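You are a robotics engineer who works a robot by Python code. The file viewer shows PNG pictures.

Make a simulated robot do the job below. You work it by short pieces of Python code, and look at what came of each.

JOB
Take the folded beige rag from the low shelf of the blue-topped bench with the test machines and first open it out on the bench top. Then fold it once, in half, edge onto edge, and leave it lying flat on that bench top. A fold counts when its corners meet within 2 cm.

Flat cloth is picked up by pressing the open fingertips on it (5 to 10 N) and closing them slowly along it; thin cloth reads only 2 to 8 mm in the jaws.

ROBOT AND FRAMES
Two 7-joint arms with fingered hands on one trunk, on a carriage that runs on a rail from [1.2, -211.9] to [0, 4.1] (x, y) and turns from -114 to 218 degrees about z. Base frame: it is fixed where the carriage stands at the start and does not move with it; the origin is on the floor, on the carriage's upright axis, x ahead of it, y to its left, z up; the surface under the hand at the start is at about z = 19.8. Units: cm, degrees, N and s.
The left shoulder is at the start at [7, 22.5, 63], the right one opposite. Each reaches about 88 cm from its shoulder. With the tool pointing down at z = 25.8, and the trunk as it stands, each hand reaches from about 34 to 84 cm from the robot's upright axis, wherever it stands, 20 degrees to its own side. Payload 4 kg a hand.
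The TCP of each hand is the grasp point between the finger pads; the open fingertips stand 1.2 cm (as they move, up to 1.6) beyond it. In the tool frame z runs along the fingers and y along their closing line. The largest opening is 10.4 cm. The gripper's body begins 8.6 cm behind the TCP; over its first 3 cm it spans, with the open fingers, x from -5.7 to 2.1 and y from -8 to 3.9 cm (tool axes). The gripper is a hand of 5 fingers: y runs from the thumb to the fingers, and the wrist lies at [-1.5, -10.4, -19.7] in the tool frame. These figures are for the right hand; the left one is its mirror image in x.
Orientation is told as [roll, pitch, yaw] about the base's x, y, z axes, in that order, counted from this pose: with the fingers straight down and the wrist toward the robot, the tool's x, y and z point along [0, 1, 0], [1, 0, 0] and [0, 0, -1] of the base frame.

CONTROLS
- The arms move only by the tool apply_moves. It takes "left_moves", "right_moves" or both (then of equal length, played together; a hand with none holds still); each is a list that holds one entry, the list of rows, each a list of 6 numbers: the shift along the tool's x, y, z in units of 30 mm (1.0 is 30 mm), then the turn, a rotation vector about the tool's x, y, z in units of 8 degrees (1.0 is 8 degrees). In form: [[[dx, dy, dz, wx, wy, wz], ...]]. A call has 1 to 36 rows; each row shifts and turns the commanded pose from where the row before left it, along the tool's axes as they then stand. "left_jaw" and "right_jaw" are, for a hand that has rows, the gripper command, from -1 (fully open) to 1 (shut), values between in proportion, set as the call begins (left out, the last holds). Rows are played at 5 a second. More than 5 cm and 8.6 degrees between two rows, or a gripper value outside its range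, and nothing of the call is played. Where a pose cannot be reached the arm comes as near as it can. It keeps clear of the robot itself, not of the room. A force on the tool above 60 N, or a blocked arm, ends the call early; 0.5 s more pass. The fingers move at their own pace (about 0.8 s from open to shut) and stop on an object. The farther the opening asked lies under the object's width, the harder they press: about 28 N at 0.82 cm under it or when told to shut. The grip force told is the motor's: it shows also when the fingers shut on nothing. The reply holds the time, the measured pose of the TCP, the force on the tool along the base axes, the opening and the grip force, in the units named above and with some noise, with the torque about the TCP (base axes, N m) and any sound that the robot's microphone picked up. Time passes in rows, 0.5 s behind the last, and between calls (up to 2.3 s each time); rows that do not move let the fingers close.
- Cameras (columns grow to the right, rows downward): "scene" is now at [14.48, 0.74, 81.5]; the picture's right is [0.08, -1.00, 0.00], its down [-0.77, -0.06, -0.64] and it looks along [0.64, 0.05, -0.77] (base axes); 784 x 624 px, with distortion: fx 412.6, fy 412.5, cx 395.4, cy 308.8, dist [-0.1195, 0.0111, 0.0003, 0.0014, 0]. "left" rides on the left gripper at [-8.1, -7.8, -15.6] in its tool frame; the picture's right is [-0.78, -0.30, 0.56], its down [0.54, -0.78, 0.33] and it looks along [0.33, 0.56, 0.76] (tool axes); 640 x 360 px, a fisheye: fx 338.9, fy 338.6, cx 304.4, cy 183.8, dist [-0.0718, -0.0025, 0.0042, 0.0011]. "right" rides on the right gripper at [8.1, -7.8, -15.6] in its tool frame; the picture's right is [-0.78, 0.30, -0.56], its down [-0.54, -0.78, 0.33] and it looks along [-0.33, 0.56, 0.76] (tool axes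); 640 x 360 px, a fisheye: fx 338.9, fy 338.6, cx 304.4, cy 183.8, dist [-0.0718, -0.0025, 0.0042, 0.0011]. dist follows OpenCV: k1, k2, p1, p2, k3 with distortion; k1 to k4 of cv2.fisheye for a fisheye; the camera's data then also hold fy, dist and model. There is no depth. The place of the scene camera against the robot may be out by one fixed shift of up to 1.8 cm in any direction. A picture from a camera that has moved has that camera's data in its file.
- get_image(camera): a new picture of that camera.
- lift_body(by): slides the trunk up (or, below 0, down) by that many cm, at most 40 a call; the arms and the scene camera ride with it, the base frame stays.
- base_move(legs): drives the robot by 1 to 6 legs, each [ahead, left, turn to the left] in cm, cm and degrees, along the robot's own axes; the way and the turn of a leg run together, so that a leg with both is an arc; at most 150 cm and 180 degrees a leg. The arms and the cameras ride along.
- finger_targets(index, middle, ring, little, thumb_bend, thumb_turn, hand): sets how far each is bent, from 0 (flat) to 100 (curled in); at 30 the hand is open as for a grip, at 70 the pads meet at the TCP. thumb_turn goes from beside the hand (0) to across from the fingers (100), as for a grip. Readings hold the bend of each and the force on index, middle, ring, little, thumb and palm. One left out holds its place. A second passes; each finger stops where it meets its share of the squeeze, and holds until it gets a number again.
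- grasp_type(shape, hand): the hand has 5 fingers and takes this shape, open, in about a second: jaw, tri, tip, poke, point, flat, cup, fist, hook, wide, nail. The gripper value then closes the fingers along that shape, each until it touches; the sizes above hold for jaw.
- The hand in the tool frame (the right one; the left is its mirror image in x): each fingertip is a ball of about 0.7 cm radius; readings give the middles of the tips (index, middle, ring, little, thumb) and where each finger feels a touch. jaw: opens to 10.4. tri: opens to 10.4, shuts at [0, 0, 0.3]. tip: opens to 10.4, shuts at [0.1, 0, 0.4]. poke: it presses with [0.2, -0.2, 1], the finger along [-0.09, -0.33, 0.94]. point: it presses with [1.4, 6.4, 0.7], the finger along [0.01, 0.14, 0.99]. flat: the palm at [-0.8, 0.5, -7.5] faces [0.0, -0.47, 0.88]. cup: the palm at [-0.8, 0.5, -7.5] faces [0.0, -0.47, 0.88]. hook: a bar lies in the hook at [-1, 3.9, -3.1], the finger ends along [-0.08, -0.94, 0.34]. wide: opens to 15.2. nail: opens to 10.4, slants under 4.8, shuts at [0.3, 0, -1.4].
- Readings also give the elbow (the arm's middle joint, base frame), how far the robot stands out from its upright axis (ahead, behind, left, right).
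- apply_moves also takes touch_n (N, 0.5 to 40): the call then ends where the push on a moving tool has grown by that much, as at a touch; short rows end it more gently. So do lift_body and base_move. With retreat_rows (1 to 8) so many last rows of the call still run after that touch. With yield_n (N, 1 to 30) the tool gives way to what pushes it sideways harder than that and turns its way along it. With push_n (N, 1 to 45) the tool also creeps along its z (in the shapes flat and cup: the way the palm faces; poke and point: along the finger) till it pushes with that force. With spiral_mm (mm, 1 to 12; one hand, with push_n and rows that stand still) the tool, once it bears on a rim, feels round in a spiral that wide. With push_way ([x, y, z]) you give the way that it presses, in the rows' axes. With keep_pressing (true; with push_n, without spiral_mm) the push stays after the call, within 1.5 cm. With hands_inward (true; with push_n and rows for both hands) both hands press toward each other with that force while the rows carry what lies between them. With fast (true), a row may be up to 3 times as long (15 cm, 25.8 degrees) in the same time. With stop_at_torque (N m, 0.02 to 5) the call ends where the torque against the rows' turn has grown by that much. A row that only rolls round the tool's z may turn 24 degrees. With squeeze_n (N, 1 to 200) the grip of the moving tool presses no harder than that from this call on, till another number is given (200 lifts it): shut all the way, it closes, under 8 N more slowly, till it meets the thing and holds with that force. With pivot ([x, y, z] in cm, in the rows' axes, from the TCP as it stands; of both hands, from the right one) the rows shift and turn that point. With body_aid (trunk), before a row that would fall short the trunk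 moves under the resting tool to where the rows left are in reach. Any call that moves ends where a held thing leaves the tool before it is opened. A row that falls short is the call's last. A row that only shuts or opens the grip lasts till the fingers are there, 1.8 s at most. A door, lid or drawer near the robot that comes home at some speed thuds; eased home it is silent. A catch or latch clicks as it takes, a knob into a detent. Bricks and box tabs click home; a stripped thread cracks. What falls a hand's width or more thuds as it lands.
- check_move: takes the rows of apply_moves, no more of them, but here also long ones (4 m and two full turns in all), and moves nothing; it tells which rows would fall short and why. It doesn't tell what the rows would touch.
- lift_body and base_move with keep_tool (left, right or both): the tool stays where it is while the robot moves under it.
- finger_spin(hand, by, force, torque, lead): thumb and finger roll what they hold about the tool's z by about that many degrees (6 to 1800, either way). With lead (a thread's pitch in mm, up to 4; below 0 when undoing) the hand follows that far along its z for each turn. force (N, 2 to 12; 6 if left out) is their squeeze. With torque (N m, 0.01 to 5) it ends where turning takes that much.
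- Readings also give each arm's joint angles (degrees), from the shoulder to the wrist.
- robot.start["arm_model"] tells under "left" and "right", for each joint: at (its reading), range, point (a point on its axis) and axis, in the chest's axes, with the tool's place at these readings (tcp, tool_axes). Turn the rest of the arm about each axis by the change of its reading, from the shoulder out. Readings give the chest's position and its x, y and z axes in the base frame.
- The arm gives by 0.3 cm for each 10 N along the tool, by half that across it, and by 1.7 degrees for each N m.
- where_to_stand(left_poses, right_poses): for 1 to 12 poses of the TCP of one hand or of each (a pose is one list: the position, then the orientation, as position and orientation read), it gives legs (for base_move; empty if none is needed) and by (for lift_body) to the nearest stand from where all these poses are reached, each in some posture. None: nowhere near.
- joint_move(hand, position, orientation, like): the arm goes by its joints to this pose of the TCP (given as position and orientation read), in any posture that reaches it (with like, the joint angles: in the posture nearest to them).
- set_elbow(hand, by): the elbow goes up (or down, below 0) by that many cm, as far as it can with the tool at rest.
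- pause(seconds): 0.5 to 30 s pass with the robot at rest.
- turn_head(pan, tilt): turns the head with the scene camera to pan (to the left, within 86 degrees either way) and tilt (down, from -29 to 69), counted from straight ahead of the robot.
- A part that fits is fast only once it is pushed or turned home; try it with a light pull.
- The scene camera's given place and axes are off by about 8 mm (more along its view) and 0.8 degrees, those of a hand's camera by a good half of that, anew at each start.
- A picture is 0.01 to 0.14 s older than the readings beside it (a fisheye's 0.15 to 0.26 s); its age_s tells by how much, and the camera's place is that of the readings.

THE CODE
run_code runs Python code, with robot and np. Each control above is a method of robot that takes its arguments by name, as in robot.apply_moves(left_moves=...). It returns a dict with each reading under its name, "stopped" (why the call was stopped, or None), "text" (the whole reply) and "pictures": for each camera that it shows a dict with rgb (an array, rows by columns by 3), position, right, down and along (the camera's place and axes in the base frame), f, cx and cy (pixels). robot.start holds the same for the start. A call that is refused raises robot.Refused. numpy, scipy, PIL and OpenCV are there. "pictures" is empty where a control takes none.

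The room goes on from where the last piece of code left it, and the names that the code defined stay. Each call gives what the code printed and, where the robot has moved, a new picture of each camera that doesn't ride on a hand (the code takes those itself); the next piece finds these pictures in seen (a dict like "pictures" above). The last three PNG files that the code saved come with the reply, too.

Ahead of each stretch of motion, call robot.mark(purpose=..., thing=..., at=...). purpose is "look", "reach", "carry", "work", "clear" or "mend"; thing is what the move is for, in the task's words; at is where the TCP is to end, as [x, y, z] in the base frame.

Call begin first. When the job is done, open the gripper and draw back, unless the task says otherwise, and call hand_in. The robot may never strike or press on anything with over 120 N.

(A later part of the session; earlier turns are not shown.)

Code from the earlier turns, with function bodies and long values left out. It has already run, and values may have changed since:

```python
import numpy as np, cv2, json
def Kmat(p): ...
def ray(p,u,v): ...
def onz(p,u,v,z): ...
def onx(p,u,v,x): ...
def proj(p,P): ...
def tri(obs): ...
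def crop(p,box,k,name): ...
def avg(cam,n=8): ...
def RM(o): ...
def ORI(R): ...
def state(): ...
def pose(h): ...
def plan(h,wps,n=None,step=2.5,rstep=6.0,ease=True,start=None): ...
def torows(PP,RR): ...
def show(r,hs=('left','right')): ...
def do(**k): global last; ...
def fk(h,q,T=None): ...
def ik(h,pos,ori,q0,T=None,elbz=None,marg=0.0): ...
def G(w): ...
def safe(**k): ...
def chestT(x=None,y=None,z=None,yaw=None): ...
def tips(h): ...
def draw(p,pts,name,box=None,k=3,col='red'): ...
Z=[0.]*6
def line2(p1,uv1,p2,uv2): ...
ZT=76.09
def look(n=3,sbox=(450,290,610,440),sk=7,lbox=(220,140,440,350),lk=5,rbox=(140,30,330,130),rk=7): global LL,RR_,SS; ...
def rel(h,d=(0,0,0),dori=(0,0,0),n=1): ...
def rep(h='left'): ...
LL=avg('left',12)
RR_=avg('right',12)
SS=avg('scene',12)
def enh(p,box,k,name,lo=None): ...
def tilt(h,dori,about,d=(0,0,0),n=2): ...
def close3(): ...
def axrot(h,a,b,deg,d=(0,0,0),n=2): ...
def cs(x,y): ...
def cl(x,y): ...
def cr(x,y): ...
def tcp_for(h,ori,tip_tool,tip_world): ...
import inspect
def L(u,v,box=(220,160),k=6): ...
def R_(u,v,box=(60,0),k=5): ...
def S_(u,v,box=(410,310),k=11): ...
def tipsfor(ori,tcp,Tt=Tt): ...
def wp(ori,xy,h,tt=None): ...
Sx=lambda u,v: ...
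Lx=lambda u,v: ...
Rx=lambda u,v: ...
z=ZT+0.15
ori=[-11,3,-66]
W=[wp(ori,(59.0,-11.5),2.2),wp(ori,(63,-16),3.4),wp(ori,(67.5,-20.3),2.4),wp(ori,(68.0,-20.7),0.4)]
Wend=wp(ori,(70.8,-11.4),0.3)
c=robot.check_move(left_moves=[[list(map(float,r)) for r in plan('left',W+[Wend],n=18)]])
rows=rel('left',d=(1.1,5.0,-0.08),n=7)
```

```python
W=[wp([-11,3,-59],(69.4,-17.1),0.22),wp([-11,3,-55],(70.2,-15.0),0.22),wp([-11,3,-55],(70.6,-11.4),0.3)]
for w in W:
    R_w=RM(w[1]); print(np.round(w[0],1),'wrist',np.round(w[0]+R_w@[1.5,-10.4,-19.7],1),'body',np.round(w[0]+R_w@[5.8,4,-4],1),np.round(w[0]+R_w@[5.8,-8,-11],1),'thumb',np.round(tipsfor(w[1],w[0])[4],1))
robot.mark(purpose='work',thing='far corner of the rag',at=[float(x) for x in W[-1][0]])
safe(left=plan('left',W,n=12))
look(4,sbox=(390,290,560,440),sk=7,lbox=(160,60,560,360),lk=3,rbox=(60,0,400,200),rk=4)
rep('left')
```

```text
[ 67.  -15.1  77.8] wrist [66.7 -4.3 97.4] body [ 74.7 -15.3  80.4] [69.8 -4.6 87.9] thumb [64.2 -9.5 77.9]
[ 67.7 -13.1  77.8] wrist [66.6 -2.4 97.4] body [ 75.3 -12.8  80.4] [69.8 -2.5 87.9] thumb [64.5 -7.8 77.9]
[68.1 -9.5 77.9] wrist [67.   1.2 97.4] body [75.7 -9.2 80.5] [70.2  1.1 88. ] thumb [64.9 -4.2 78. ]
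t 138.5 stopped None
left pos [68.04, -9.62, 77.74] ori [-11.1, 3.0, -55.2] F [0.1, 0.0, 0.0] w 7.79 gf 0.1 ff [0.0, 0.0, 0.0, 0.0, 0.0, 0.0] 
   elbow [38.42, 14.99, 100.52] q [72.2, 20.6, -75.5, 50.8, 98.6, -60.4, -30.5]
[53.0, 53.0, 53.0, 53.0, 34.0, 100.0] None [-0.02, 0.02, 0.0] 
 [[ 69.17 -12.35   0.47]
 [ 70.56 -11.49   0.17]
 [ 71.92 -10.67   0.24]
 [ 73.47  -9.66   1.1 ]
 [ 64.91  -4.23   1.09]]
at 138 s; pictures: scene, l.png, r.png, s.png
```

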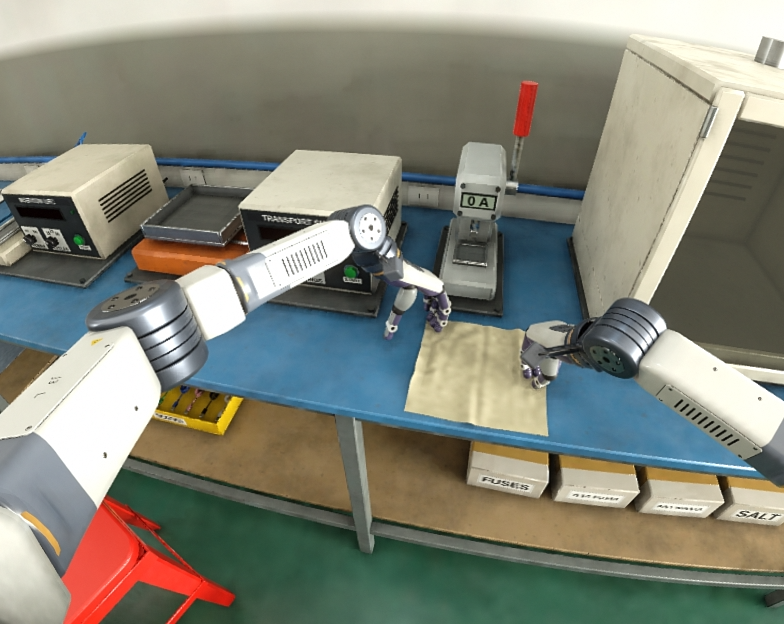

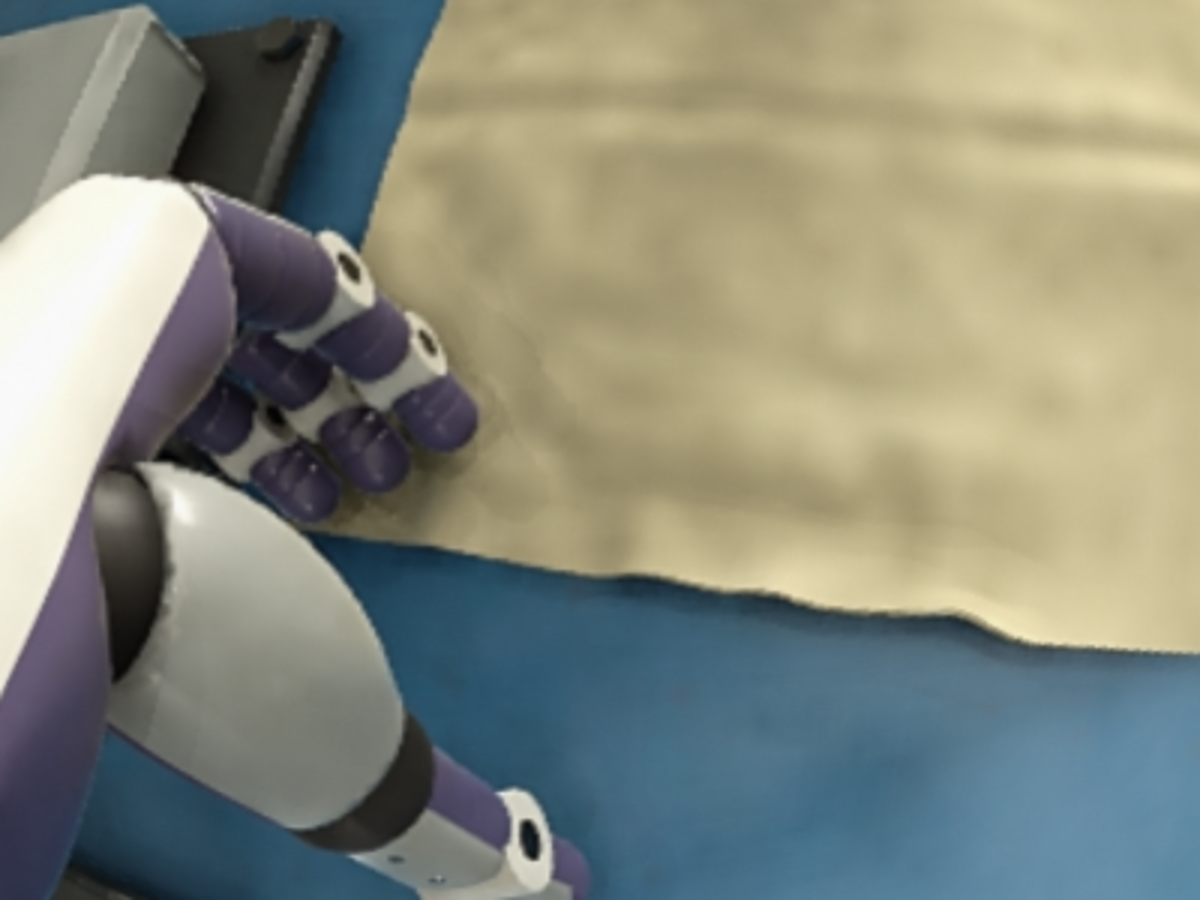

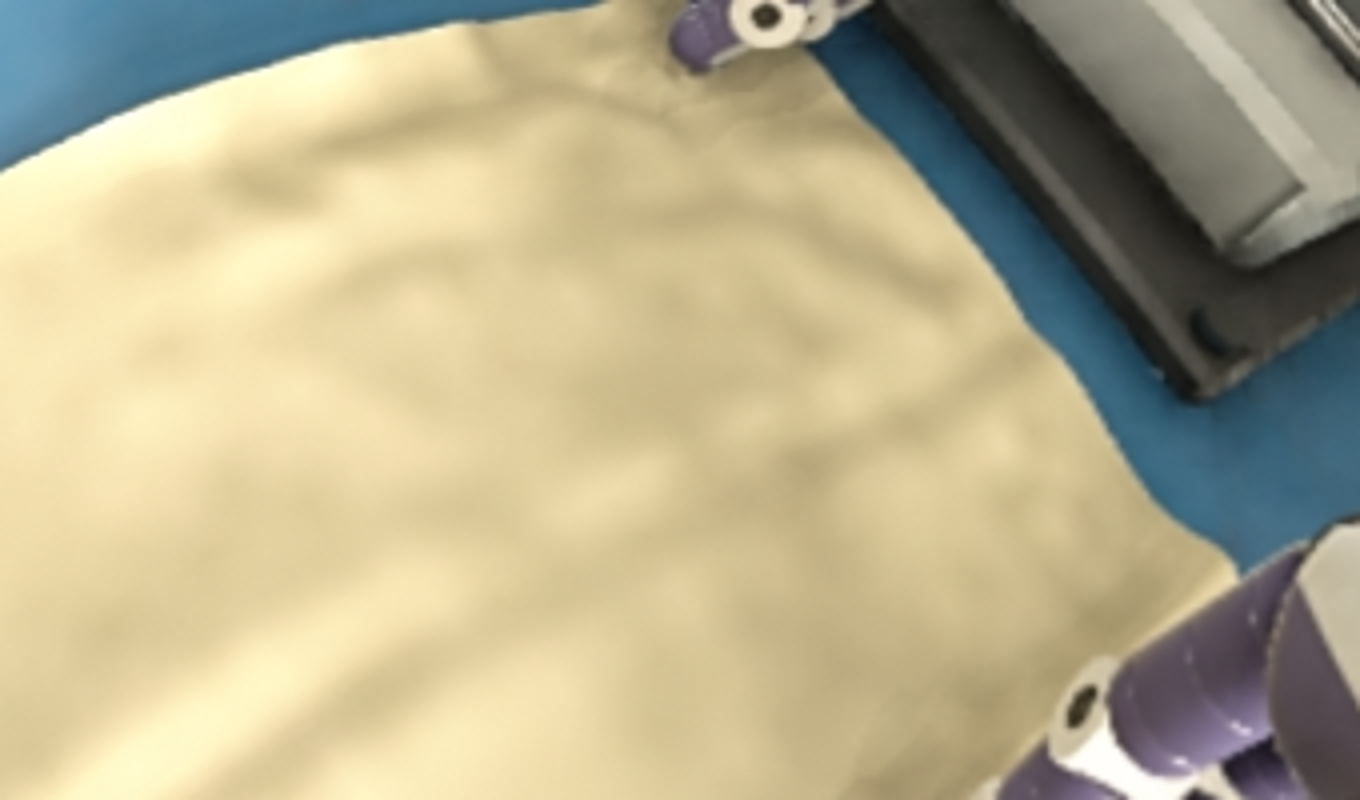

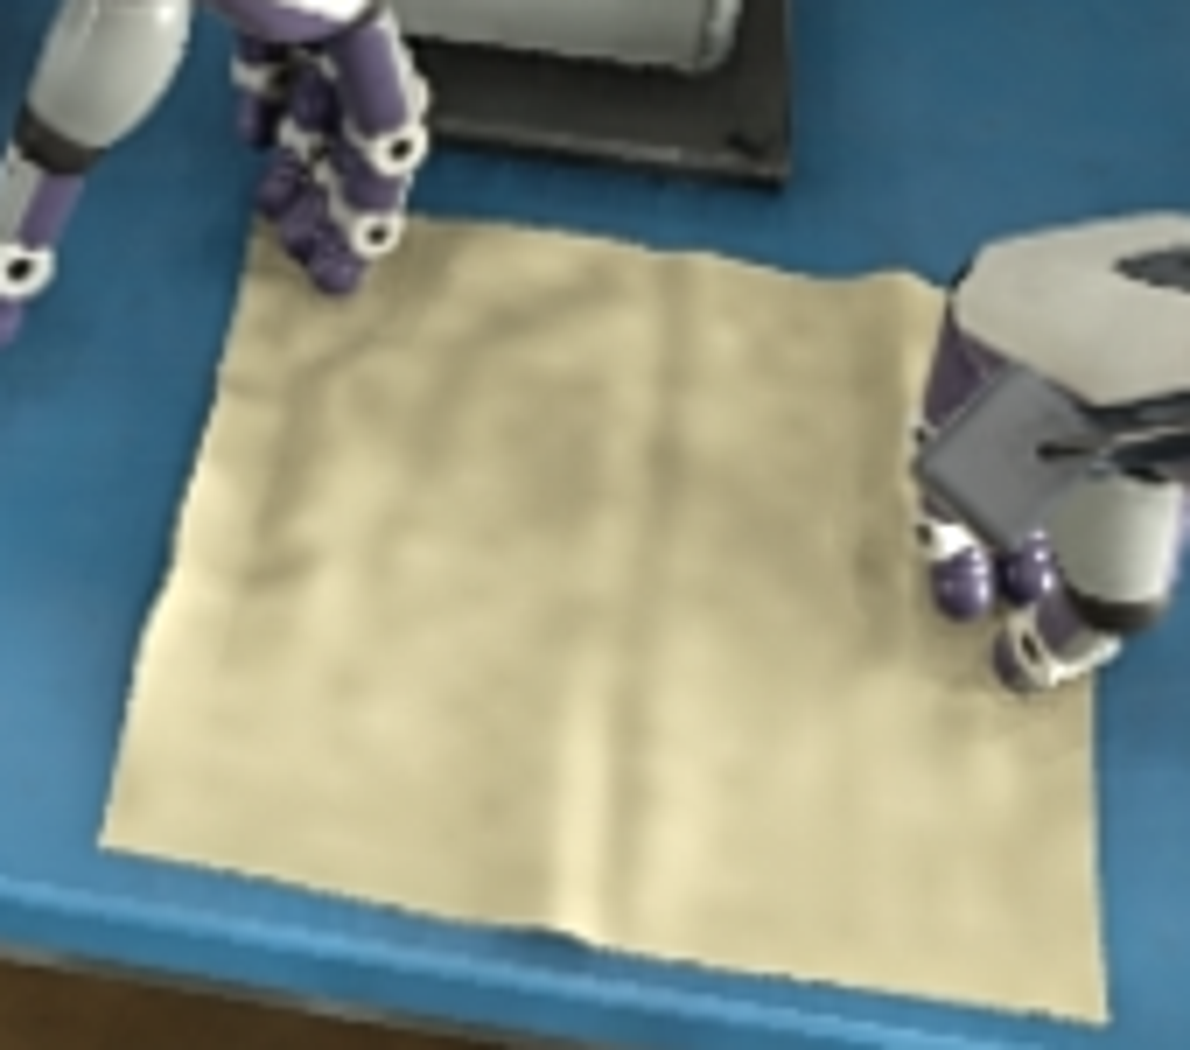

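```python
from scipy.spatial.transform import Rotation as Ro
print([ (j['range']) for j in robot.start['arm_model']['left']['joints']] if 'joints' in robot.start['arm_model']['left'] else robot.start['arm_model']['left'])
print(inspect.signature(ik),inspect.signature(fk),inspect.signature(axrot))
print('NL',np.round(onz(SS,*Sx(100,847),z),2),'NR',np.round(onz(SS,*Sx(1108,1023),z),2))
def Ry(a): return Ro.from_euler('y',a,degrees=True).as_matrix()
for h,s,y in (('left',-1,-11.8),('right',1,-29.0)):
    R0=RM([0,-60,14*s])
    for name,pos,Rr_ in (('press',[51.3,y,72.0],R0),('pinch',[49.1,y,76.6],R0),('top',[58,y,86],Ry(35)@R0),('end60',[67.8,y,77.6],Ry(60)@R0),('end75',[67.8,y,77.6],Ry(75)@R0),('end90',[67.8,y,77.6],Ry(90)@R0)):
        o=ORI(Rr_)
        rows=plan(h,[(np.array(pos)+[0,0,0],list(o))],n=20)
        c=robot.check_move(**{h+'_moves':[[list(map(float,r)) for r in rows]]})
        print(h,name,np.round(o,1),c['text'].split('\n')[0][:200])
```

```text
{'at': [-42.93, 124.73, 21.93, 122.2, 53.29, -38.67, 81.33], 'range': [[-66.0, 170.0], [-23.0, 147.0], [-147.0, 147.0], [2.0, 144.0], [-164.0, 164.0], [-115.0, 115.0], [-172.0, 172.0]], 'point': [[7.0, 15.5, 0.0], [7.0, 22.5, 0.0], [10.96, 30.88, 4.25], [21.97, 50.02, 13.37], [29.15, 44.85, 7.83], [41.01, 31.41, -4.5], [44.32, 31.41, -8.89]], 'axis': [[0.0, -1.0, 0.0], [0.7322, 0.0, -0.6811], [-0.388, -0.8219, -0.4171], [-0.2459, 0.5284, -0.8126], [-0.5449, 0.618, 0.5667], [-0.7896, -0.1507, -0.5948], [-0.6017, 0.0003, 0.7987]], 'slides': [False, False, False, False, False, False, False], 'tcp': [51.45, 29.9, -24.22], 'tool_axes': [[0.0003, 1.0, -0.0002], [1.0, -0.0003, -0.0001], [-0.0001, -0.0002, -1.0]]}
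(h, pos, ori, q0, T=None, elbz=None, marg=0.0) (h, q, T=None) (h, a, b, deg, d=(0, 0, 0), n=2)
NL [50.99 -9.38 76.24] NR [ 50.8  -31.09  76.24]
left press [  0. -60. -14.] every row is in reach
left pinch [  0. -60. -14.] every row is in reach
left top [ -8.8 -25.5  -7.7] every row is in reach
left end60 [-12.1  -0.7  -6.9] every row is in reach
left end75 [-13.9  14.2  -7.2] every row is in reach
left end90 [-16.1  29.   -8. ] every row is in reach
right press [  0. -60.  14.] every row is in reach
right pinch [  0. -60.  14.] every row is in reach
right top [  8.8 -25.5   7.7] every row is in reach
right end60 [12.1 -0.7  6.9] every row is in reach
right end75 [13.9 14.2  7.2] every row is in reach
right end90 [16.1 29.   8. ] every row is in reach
at 138 s; pictures: scene
```

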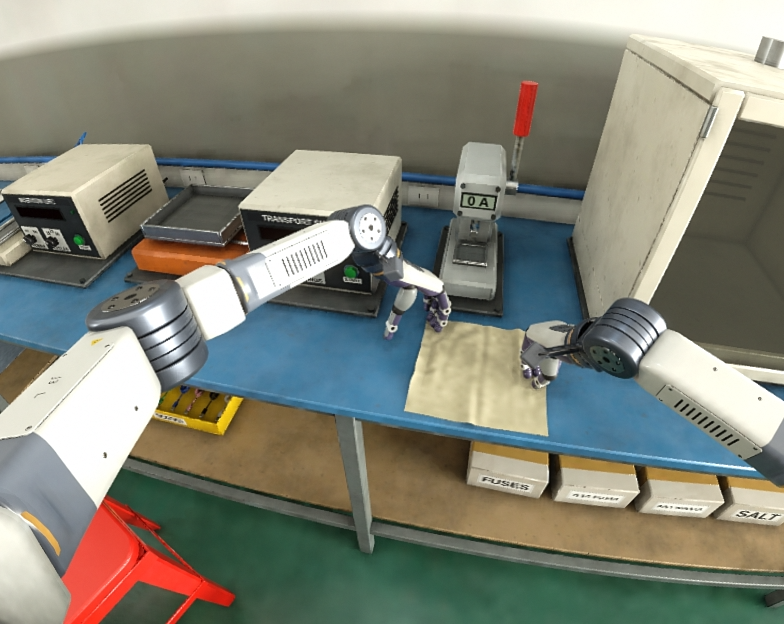

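```python
Pl,Rl=pose('left'); Pr,Rr=pose('right')
WL=[(Pl+[-0.3,0.1,2.2],[-10,2,-53]),(np.array([61.0,-9.5,84.5]),[-4,-12,-36]),(np.array([56.0,-9.8,86.0]),[0,-25,-24])]
WR=[(Pr+[0,0,2.2],[0,-1,24]),(np.array([58.5,-30.0,84.0]),[0,-12,21]),(np.array([55.0,-30.5,86.0]),[0,-25,18])]
rl=plan('left',WL,n=12); rr=plan('right',WR,n=12)
print(np.round(np.array(rl)[:3],2),np.round(np.array(rr)[:3],2))
robot.mark(purpose='clear',thing='opened rag',at=[56.0,-9.8,86.0])
safe(left=rl,right=rr)
look(4,sbox=(390,290,570,450),sk=7,lbox=(0,0,640,360),lk=2,rbox=(0,0,640,360),rk=2)
rep('left'); rep('right')
```

```text
[[-0.09 -0.06 -0.39 -0.09  0.06 -0.12]
 [-0.13 -0.08 -0.37 -0.14  0.09 -0.18]
 [-0.23 -0.15 -0.31 -0.33  0.16 -0.32]] [[-0.    0.   -0.26 -0.01  0.01 -0.  ]
 [-0.    0.   -0.31 -0.02  0.02 -0.01]
 [ 0.   -0.01 -0.34 -0.15  0.    0.03]]
t 142.1 stopped None
left pos [55.89, -9.78, 86.17] ori [0.1, -25.0, -24.1] F [-0.2, 0.3, -0.2] w 7.79 gf 0.1 ff [0.0, 0.0, 0.0, 0.0, 0.1, 0.0] 
   elbow [28.33, 28.39, 98.2] q [60.0, 47.6, -75.2, 122.8, 16.9, -55.9, 63.0]
[53.0, 53.0, 53.0, 53.0, 34.0, 100.0] None [0.02, 0.01, 0.0] 
 [[ 58.24 -11.44  10.21]
 [ 58.99  -9.96  10.27]
 [ 59.55  -8.53  10.66]
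 [ 59.77  -6.82  11.76]
 [ 51.    -7.01   6.68]]
t 142.1 stopped None
right pos [55.1, -30.57, 85.76] ori [0.1, -25.1, 18.2] F [0.0, 0.1, 0.2] w 0.9 gf 0.0 ff [0.1, 0.0, 0.1, 0.0, 0.0, 0.0] 
   elbow [24.32, -66.18, 95.55] q [47.1, 51.9, -61.6, 126.6, 15.5, -59.2, 59.0]
[67.0, 66.0, 66.0, 66.0, 67.0, 100.0] None [0.01, -0.01, 0.0] 
 [[ 56.12 -29.62   9.1 ]
 [ 56.68 -31.32   9.08]
 [ 57.13 -32.82   9.37]
 [ 57.18 -34.47  10.68]
 [ 54.04 -30.91   8.18]]
at 142 s; pictures: scene, l.png, r.png, s.png
```

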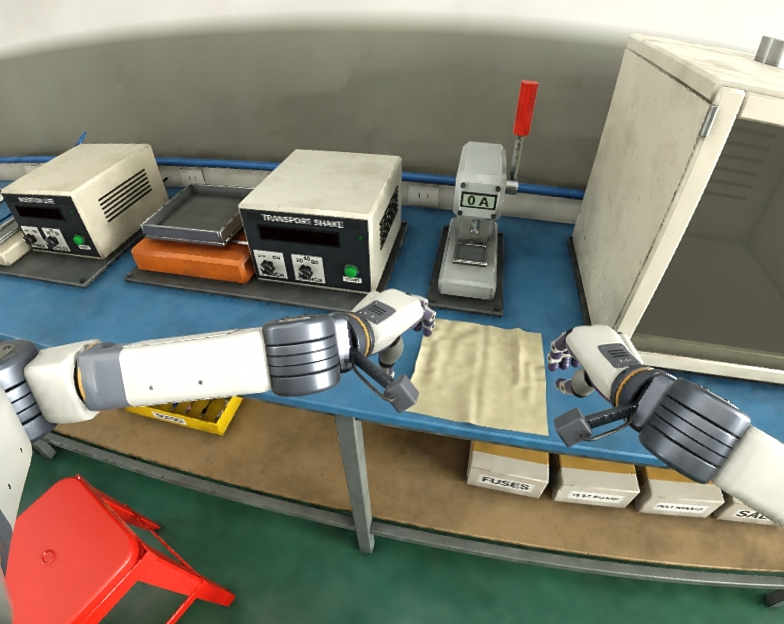

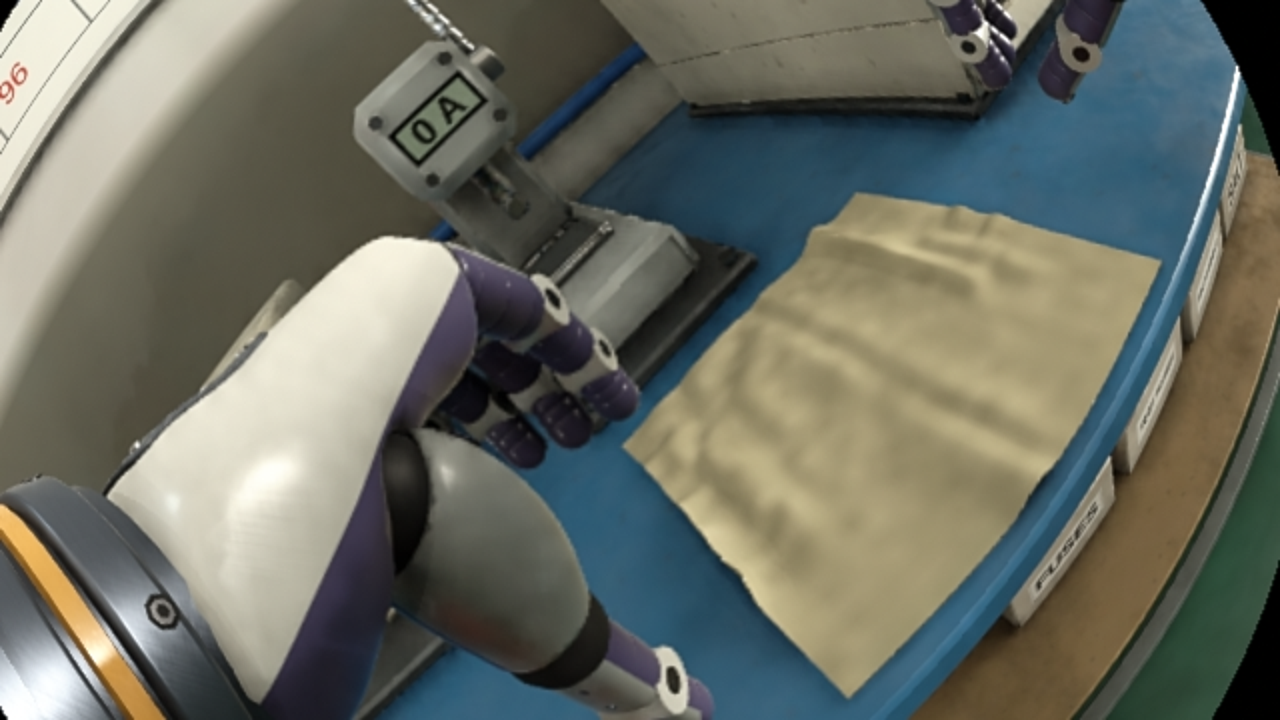

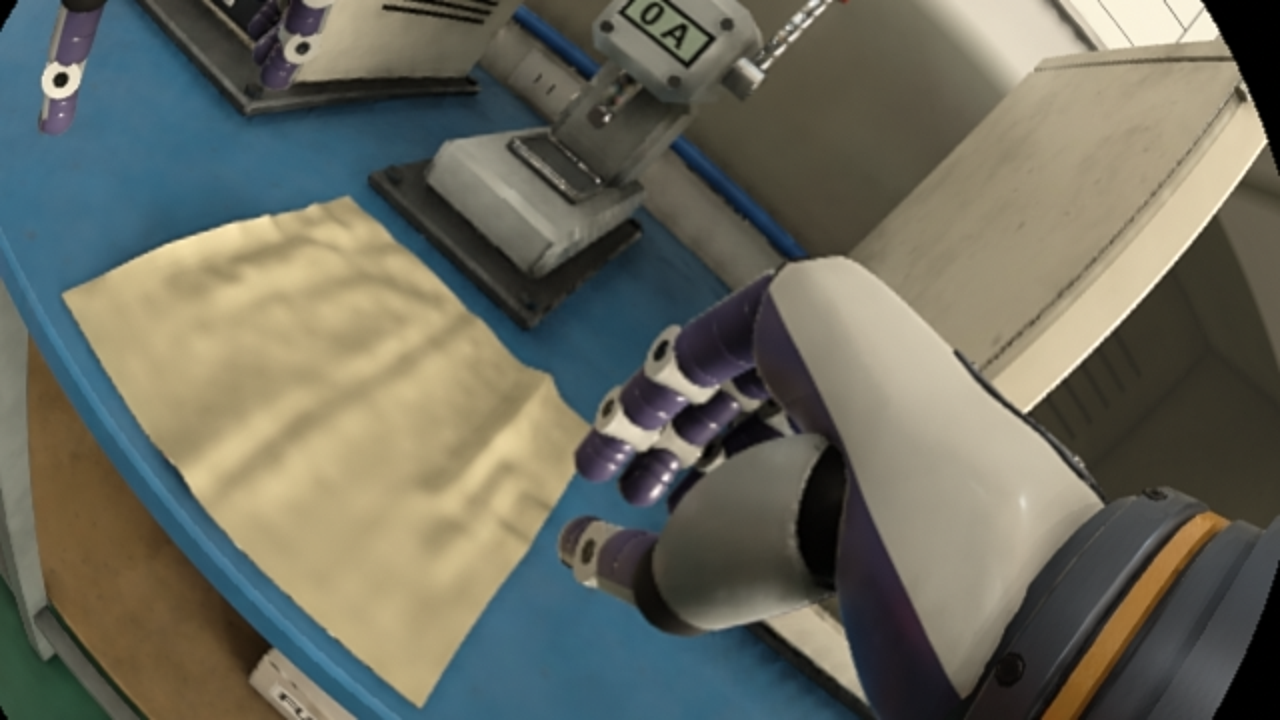

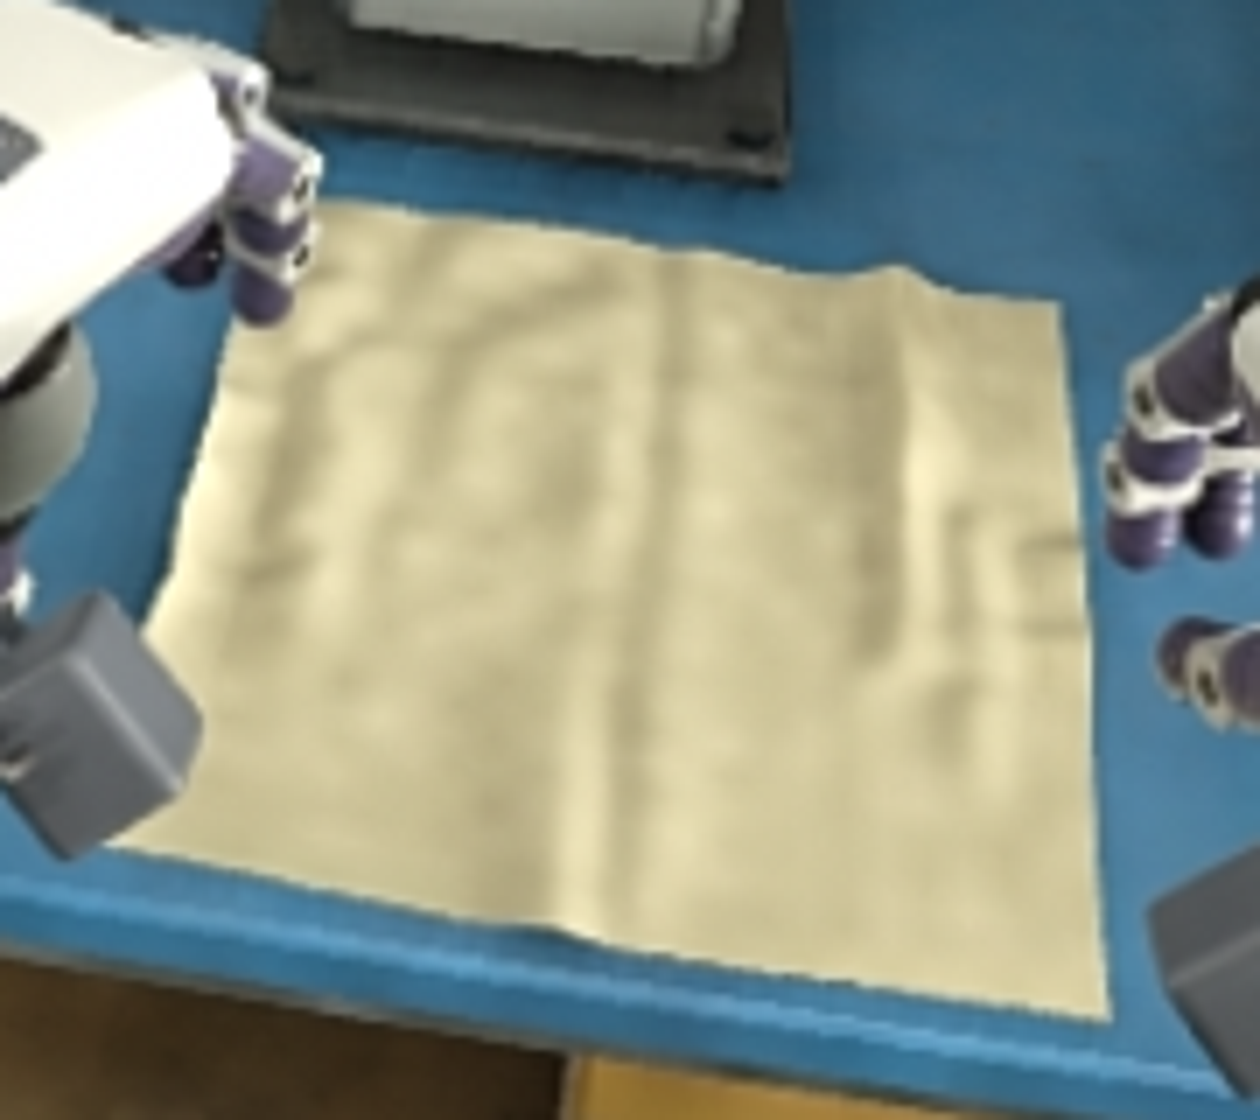

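```python
H=lambda u,v:(u/2-0.5,v/2-0.5)
C={'NL':[(LL,H(849,698)),(RR_,H(61,294)),(SS,Sx(100,847))],'NR':[(LL,H(1160,261)),(RR_,H(420,709)),(SS,Sx(1111,1021))],
   'FL':[(LL,H(622,446)),(RR_,H(349,196))],'FR':[(LL,H(856,192)),(SS,Sx(1059,301))],'ruck':[(LL,H(812,232)),(RR_,H(551,373)),(SS,Sx(902,265))],'hump':[(LL,H(1045,470)),(RR_,H(190,487)),(SS,Sx(555,925))]}
for k,v in C.items():
    print(k,tri([(p,*uv) for p,uv in v]),[np.round(onz(p,*uv,ZT+0.15),2)[:2].tolist() for p,uv in v])
print('bench edge',[np.round(onz(LL,*H(*uv),ZT),2).tolist() for uv in [(1185,250),(880,708)]],[np.round(onz(RR_,*H(*uv),ZT),2).tolist() for uv in [(30,298),(390,712)]])
OPEN={'left':np.array([[-0.6,5.9,0.3],[1.1,5.9,0.4],[2.8,6,0],[4.3,5.7,-1.9],[0,-6,0.2]])}
OPEN['right']=OPEN['left']*[-1,1,1]
for h,s in (('left',-1),('right',1)):
    print(np.round(OPEN[h]@RM([0,-60,14*s]).T,2))
```

```text
NL (array([51.63, -9.57, 75.32]), [0.32, 0.25, 0.3]) [[50.95, -9.93], [51.38, -10.24], [50.93, -9.39]]
NR (array([ 50.81, -31.31,  76.39]), [0.11, 0.26, 0.22]) [[50.77, -31.44], [51.12, -31.54], [50.79, -31.13]]
FL (array([ 73.16, -10.18,  75.78]), [0.01, 0.01]) [[72.42, -10.22], [72.45, -10.54]]
FR (array([ 71.29, -30.67,  77.25]), [0.15, 0.15]) [[72.67, -31.64], [72.55, -30.9]]
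ruck (array([ 72.12, -26.9 ,  77.14]), [0.16, 0.25, 0.31]) [[73.35, -27.63], [73.89, -27.11], [73.08, -26.78]]
hump (array([ 51.11, -20.03,  75.97]), [0.4, 0.38, 0.69]) [[50.78, -20.28], [51.11, -20.46], [50.94, -19.33]]
bench edge [[49.8, -32.68, 76.09], [49.82, -10.42, 76.09]] [[49.94, -9.61, 76.09], [50.29, -30.77, 76.09]]
[[ 2.97 -1.36  4.96]
 [ 3.46  0.27  4.91]
 [ 3.59  1.99  5.2 ]
 [ 2.21  3.88  5.89]
 [-2.74  0.68 -5.3 ]]
[[ 2.97  1.36  4.96]
 [ 3.46 -0.27  4.91]
 [ 3.59 -1.99  5.2 ]
 [ 2.21 -3.88  5.89]
 [-2.74 -0.68 -5.3 ]]
at 142 s; pictures: none, as the robot has not moved
```

```python
zt=ZT+0.7+0.11-4.91   # TCP height with the fingertips on the cloth
YL,YR=-11.9,-29.1
WL=[(np.array([51.6,-11.0,80.5]),[0,-50,-17]),(np.array([51.1,YL,zt+3.0]),[0,-60,-14]),(np.array([51.4,YL,zt+0.6]),[0,-60,-14])]
WR=[(np.array([51.4,-29.7,80.5]),[0,-50,15]),(np.array([51.1,YR,zt+3.0]),[0,-60,14]),(np.array([51.4,YR,zt+0.6]),[0,-60,14])]
rl=plan('left',WL,n=14); rr=plan('right',WR,n=14)
def trace(h,rows):
    P,R=pose(h); out=[]
    for r in rows:
        P=P+R@(np.array(r[:3])*3.0); R=R@Ro.from_rotvec(np.radians(np.array(r[3:])*8)).as_matrix(); out.append((P.copy(),R.copy()))
    return out
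for (P_,R_w) in trace('left',rl): print(np.round(P_,1),np.round(ORI(R_w)),'thumb',np.round(P_+R_w@OPEN['left'][4],1),'mid',np.round(P_+R_w@OPEN['left'][1],1))
c=robot.check_move(left_moves=[[list(map(float,r)) for r in rl]],right_moves=[[list(map(float,r)) for r in rr]]); print(c['text'])
```

```text
[55.4 -9.9 85.9] [  0. -27. -24.] thumb [50.5 -7.8 83. ] mid [ 60.8 -11.   88.3]
[ 54.8 -10.   85.6] [  0. -30. -23.] thumb [50.  -8.  82.4] mid [ 60.1 -11.   88.2]
[ 54.1 -10.1  85.1] [  0. -32. -22.] thumb [49.5 -8.2 81.7] mid [ 59.3 -11.   87.9]
[ 53.4 -10.2  84.4] [  1. -36. -21.] thumb [49.  -8.5 80.7] mid [ 58.5 -11.   87.5]
[ 52.8 -10.4  83.6] [  1. -39. -20.] thumb [48.6 -8.8 79.6] mid [ 57.7 -11.   87. ]
[ 52.3 -10.6  82.6] [  0. -43. -19.] thumb [48.3 -9.2 78.3] mid [ 57.  -11.1  86.3]
[ 51.8 -10.8  81.5] [  0. -47. -18.] thumb [48.1 -9.6 77. ] mid [ 56.3 -11.1  85.5]
[ 51.6 -11.   80.3] [  0. -50. -17.] thumb [ 48.1 -10.   75.6] mid [ 55.8 -11.2  84.6]
[ 51.4 -11.3  78.9] [  0. -53. -16.] thumb [ 48.1 -10.4  74. ] mid [ 55.4 -11.4  83.4]
[ 51.2 -11.7  77.3] [  0. -56. -15.] thumb [ 48.1 -10.8  72.2] mid [ 55.  -11.6  82. ]
[ 51.1 -11.9  75.8] [  0. -59. -14.] thumb [ 48.2 -11.1  70.6] mid [ 54.7 -11.7  80.7]
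[ 51.1 -11.9  74.6] [ -0. -60. -14.] thumb [ 48.4 -11.2  69.3] mid [ 54.6 -11.6  79.5]
[ 51.2 -11.9  73.5] [ -0. -60. -14.] thumb [ 48.5 -11.2  68.2] mid [ 54.7 -11.6  78.4]
[ 51.4 -11.9  72.6] [ -0. -60. -14.] thumb [ 48.7 -11.2  67.3] mid [ 54.9 -11.6  77.5]
every row is in reach
left fingertips at the last pose, as now bent (base frame): [[53.1, -12.9, 74.9], [53.5, -11.3, 74.9], [53.6, -9.6, 75.1], [53.0, -7.9, 75.9], [48.6, -10.7, 67.2]]
right fingertips at the last pose, as now bent (base frame): [[52.1, -28.3, 73.6], [52.5, -30.0, 73.6], [52.7, -31.6, 73.8], [52.1, -33.4, 74.6], [51.0, -29.2, 71.5]]
at 142 s; pictures: scene
```

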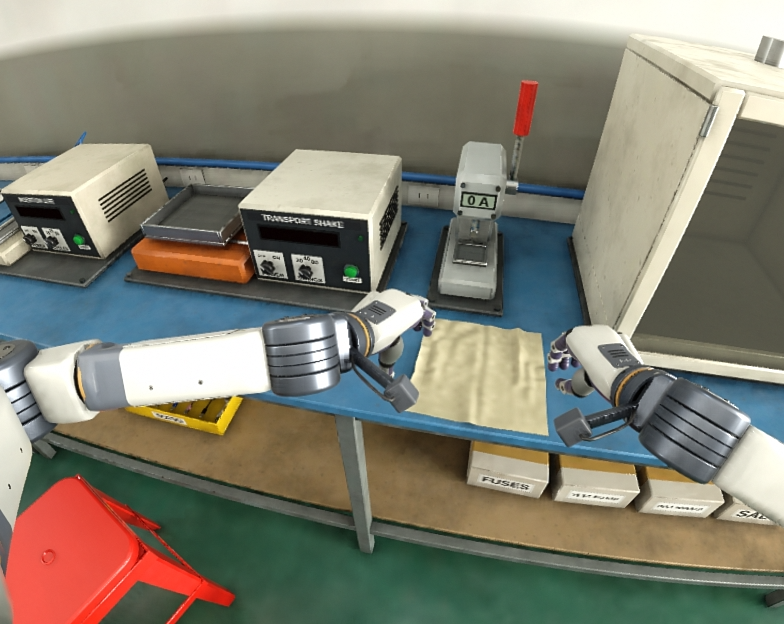

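```python
WL=[(np.array([51.6,-11.0,80.5]),[0,-50,-17]),(np.array([51.2,YL,zt+3.2]),[0,-60,-14]),(np.array([51.3,YL,zt+1.5]),[0,-60,-14])]
WR=[(np.array([51.4,-29.7,80.5]),[0,-50,15]),(np.array([51.2,YR,zt+3.2]),[0,-60,14]),(np.array([51.3,YR,zt+1.5]),[0,-60,14])]
rl=plan('left',WL,n=14); rr=plan('right',WR,n=14)
robot.mark(purpose='reach',thing='near corners of the rag',at=[51.4,YL,float(zt)])
safe(left=rl,right=rr,left_jaw=-1,right_jaw=-1,squeeze_n=12)
look(4,sbox=(370,290,600,480),sk=5,lbox=(0,0,640,360),lk=2,rbox=(0,0,640,360),rk=2)
rep('left'); rep('right')
```

```text
t 145.4 stopped None
left pos [51.35, -12.0, 73.39] ori [0.3, -60.3, -14.1] F [1.3, 0.2, 0.4] w 10.38 gf 0.1 ff [0.1, 0.0, 0.1, 0.0, 0.0, 0.0] 
   elbow [18.89, 23.34, 83.91] q [23.1, 36.3, -78.0, 104.4, -76.6, -60.0, 111.3]
[30.0, 30.0, 30.0, 33.0, 30.0, 97.0] None [-0.02, 0.0, 0.03] 
 [[ 54.27 -13.34   1.43]
 [ 54.81 -11.71   1.57]
 [ 54.87 -10.02   1.78]
 [ 53.5   -8.22   2.15]
 [ 48.59 -11.38  -8.79]]
t 145.4 stopped None
right pos [51.23, -29.31, 73.57] ori [-0.2, -59.7, 14.2] F [-0.4, 0.0, 0.1] w 9.94 gf 0.0 ff [0.0, 0.0, 0.1, 0.1, 0.0, 0.0] 
   elbow [12.46, -61.29, 83.52] q [9.1, 41.1, -59.4, 107.4, -84.0, -47.3, 115.3]
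[30.0, 30.0, 30.0, 32.0, 33.0, 97.0] None [-0.01, 0.0, 0.02] 
 [[ 54.22 -27.86   1.69]
 [ 54.71 -29.56   1.56]
 [ 54.79 -31.23   1.88]
 [ 53.56 -33.18   2.57]
 [ 48.48 -30.    -8.35]]
at 145 s; pictures: scene, l.png, r.png, s.png
```

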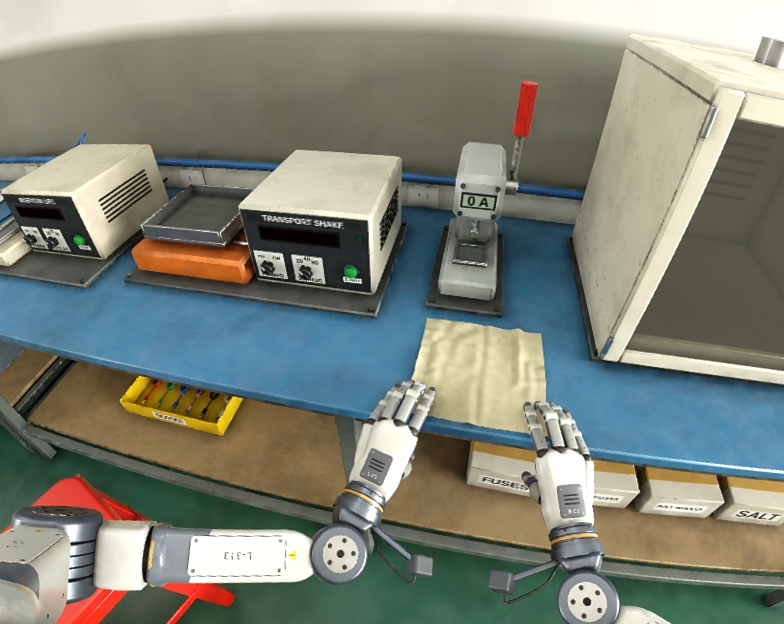

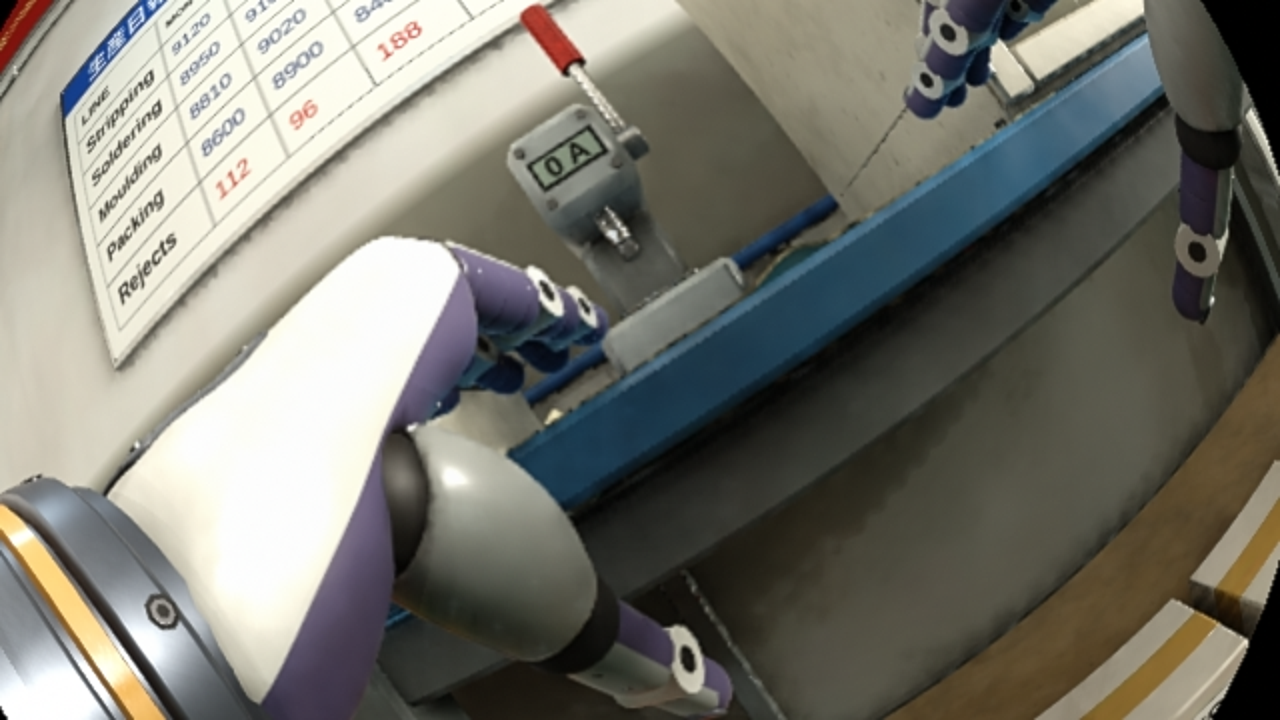

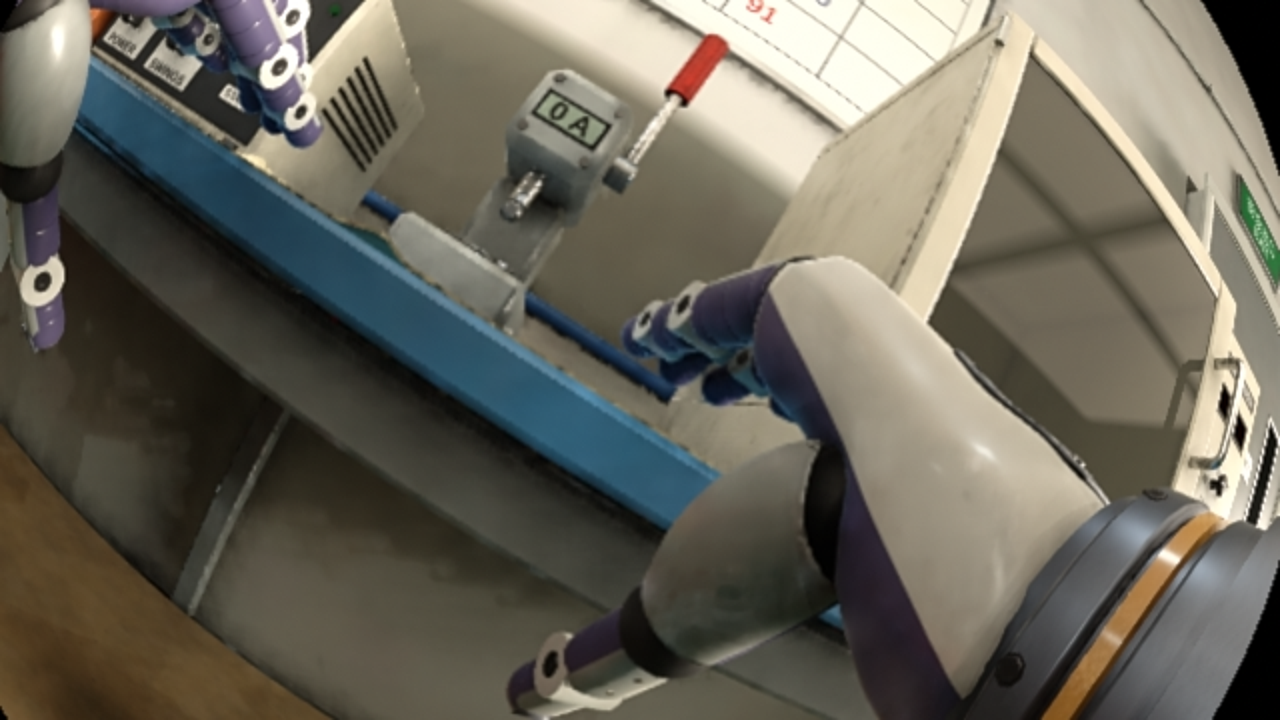

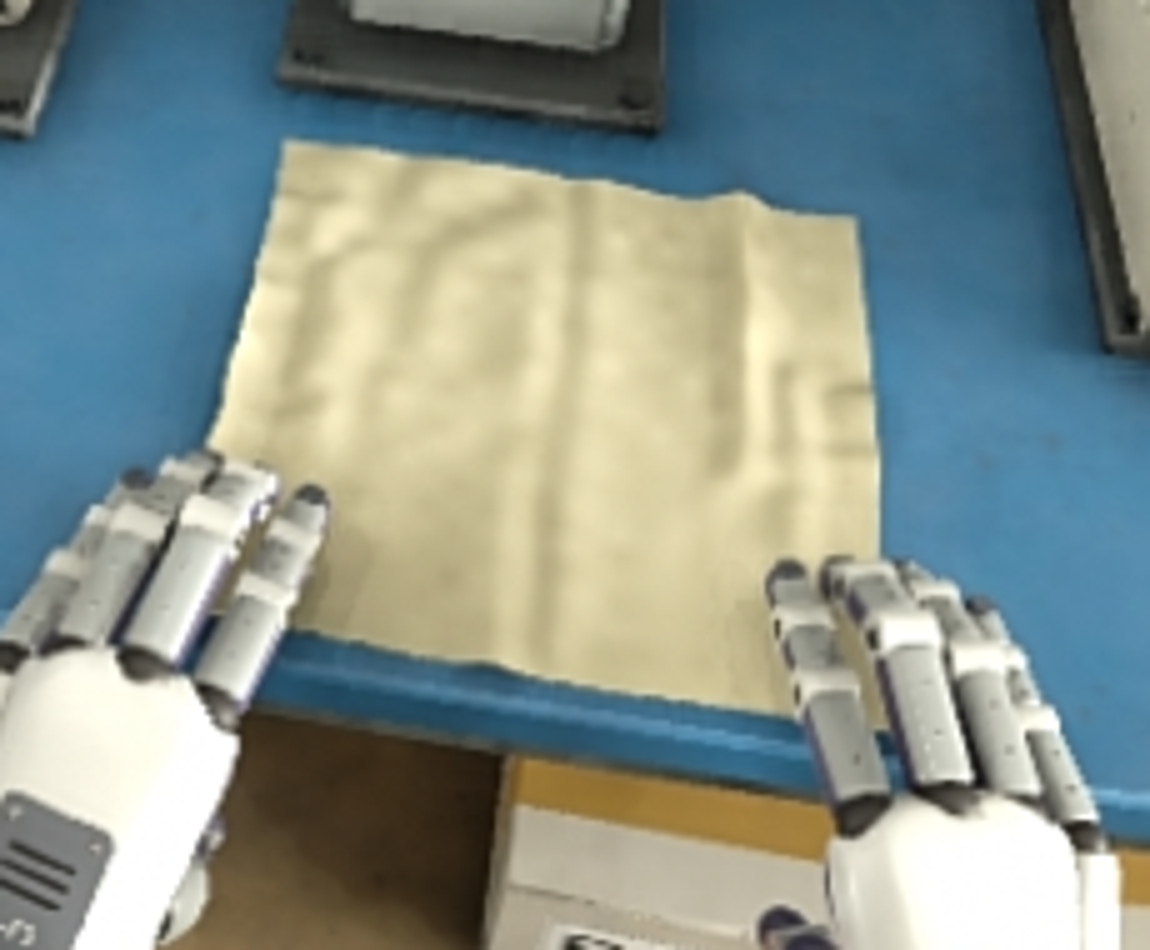

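```python
S5=lambda u,v:S_(u,v,(370,290),5)
print('FL',onz(SS,*S5(284,140),ZT+.15),'FR',onz(SS,*S5(857,216),ZT+.15))
Pl,Rl=pose('left'); Pr,Rr=pose('right')
way=(Rl.T@[0,0,-1]+Rr.T@[0,0,-1])/2; print(way)
robot.mark(purpose='reach',thing='near corners of the rag',at=[51.35,-12.0,72.0])
do(left=rel('left',d=(0.0,0.05,-1.15),n=3),right=rel('right',d=(0.1,0.15,-1.28),n=3))
robot.mark(purpose='work',thing='beige rag (slide its near edge over the bench edge)',at=[47.8,-12.0,72.0])
rl=[Z,Z,Z]+list(rel('left',d=(-3.6,0,0),n=8)); rr=[Z,Z,Z]+list(rel('right',d=(-3.5,0,0),n=8))
do(left=rl,right=rr,push_n=3,push_way=[0.0,float(way[1]),float(way[2])])
look(4,sbox=(370,290,600,480),sk=5,lbox=(0,0,640,360),lk=2,rbox=(0,0,640,360),rk=2)
rep('left'); rep('right')
```

```text
FL [72.3  -9.55 76.24] FR [ 72.62 -30.96  76.24]
[-0.   -0.87  0.5 ]
t 149.1 stopped None
left pos [47.66, -11.97, 71.65] ori [0.3, -60.5, -14.0] F [0.5, -0.8, 3.9] w 10.11 gf 0.1 ff [0.1, 0.1, 0.1, 0.0, 0.1, 0.0] 
   elbow [16.44, 23.47, 82.93] q [18.9, 36.6, -79.4, 104.9, -81.6, -63.0, 112.7]
[31.0, 30.0, 30.0, 33.0, 30.0, 97.0] None [0.02, -0.1, 0.01] 
 [[ 50.56 -13.15  -0.16]
 [ 51.08 -11.57  -0.08]
 [ 51.16  -9.99   0.  ]
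 [ 49.72  -8.09   0.5 ]
 [ 44.92 -11.36 -10.54]]
t 149.1 stopped None
right pos [47.77, -29.07, 71.72] ori [-0.3, -60.2, 14.2] F [0.2, 0.6, 3.9] w 9.87 gf 0.0 ff [0.0, 0.0, 0.1, 0.1, 0.0, 0.1] 
   elbow [10.45, -61.31, 83.34] q [5.1, 41.2, -61.3, 107.2, -90.0, -51.0, 118.2]
[30.0, 30.0, 30.0, 32.0, 33.0, 97.0] None [0.01, -0.11, -0.01] 
 [[ 50.72 -27.8   -0.12]
 [ 51.21 -29.33  -0.26]
 [ 51.29 -31.01   0.06]
 [ 50.04 -32.95   0.74]
 [ 45.06 -29.75 -10.22]]
at 149 s; pictures: scene, l.png, r.png, s.png
```

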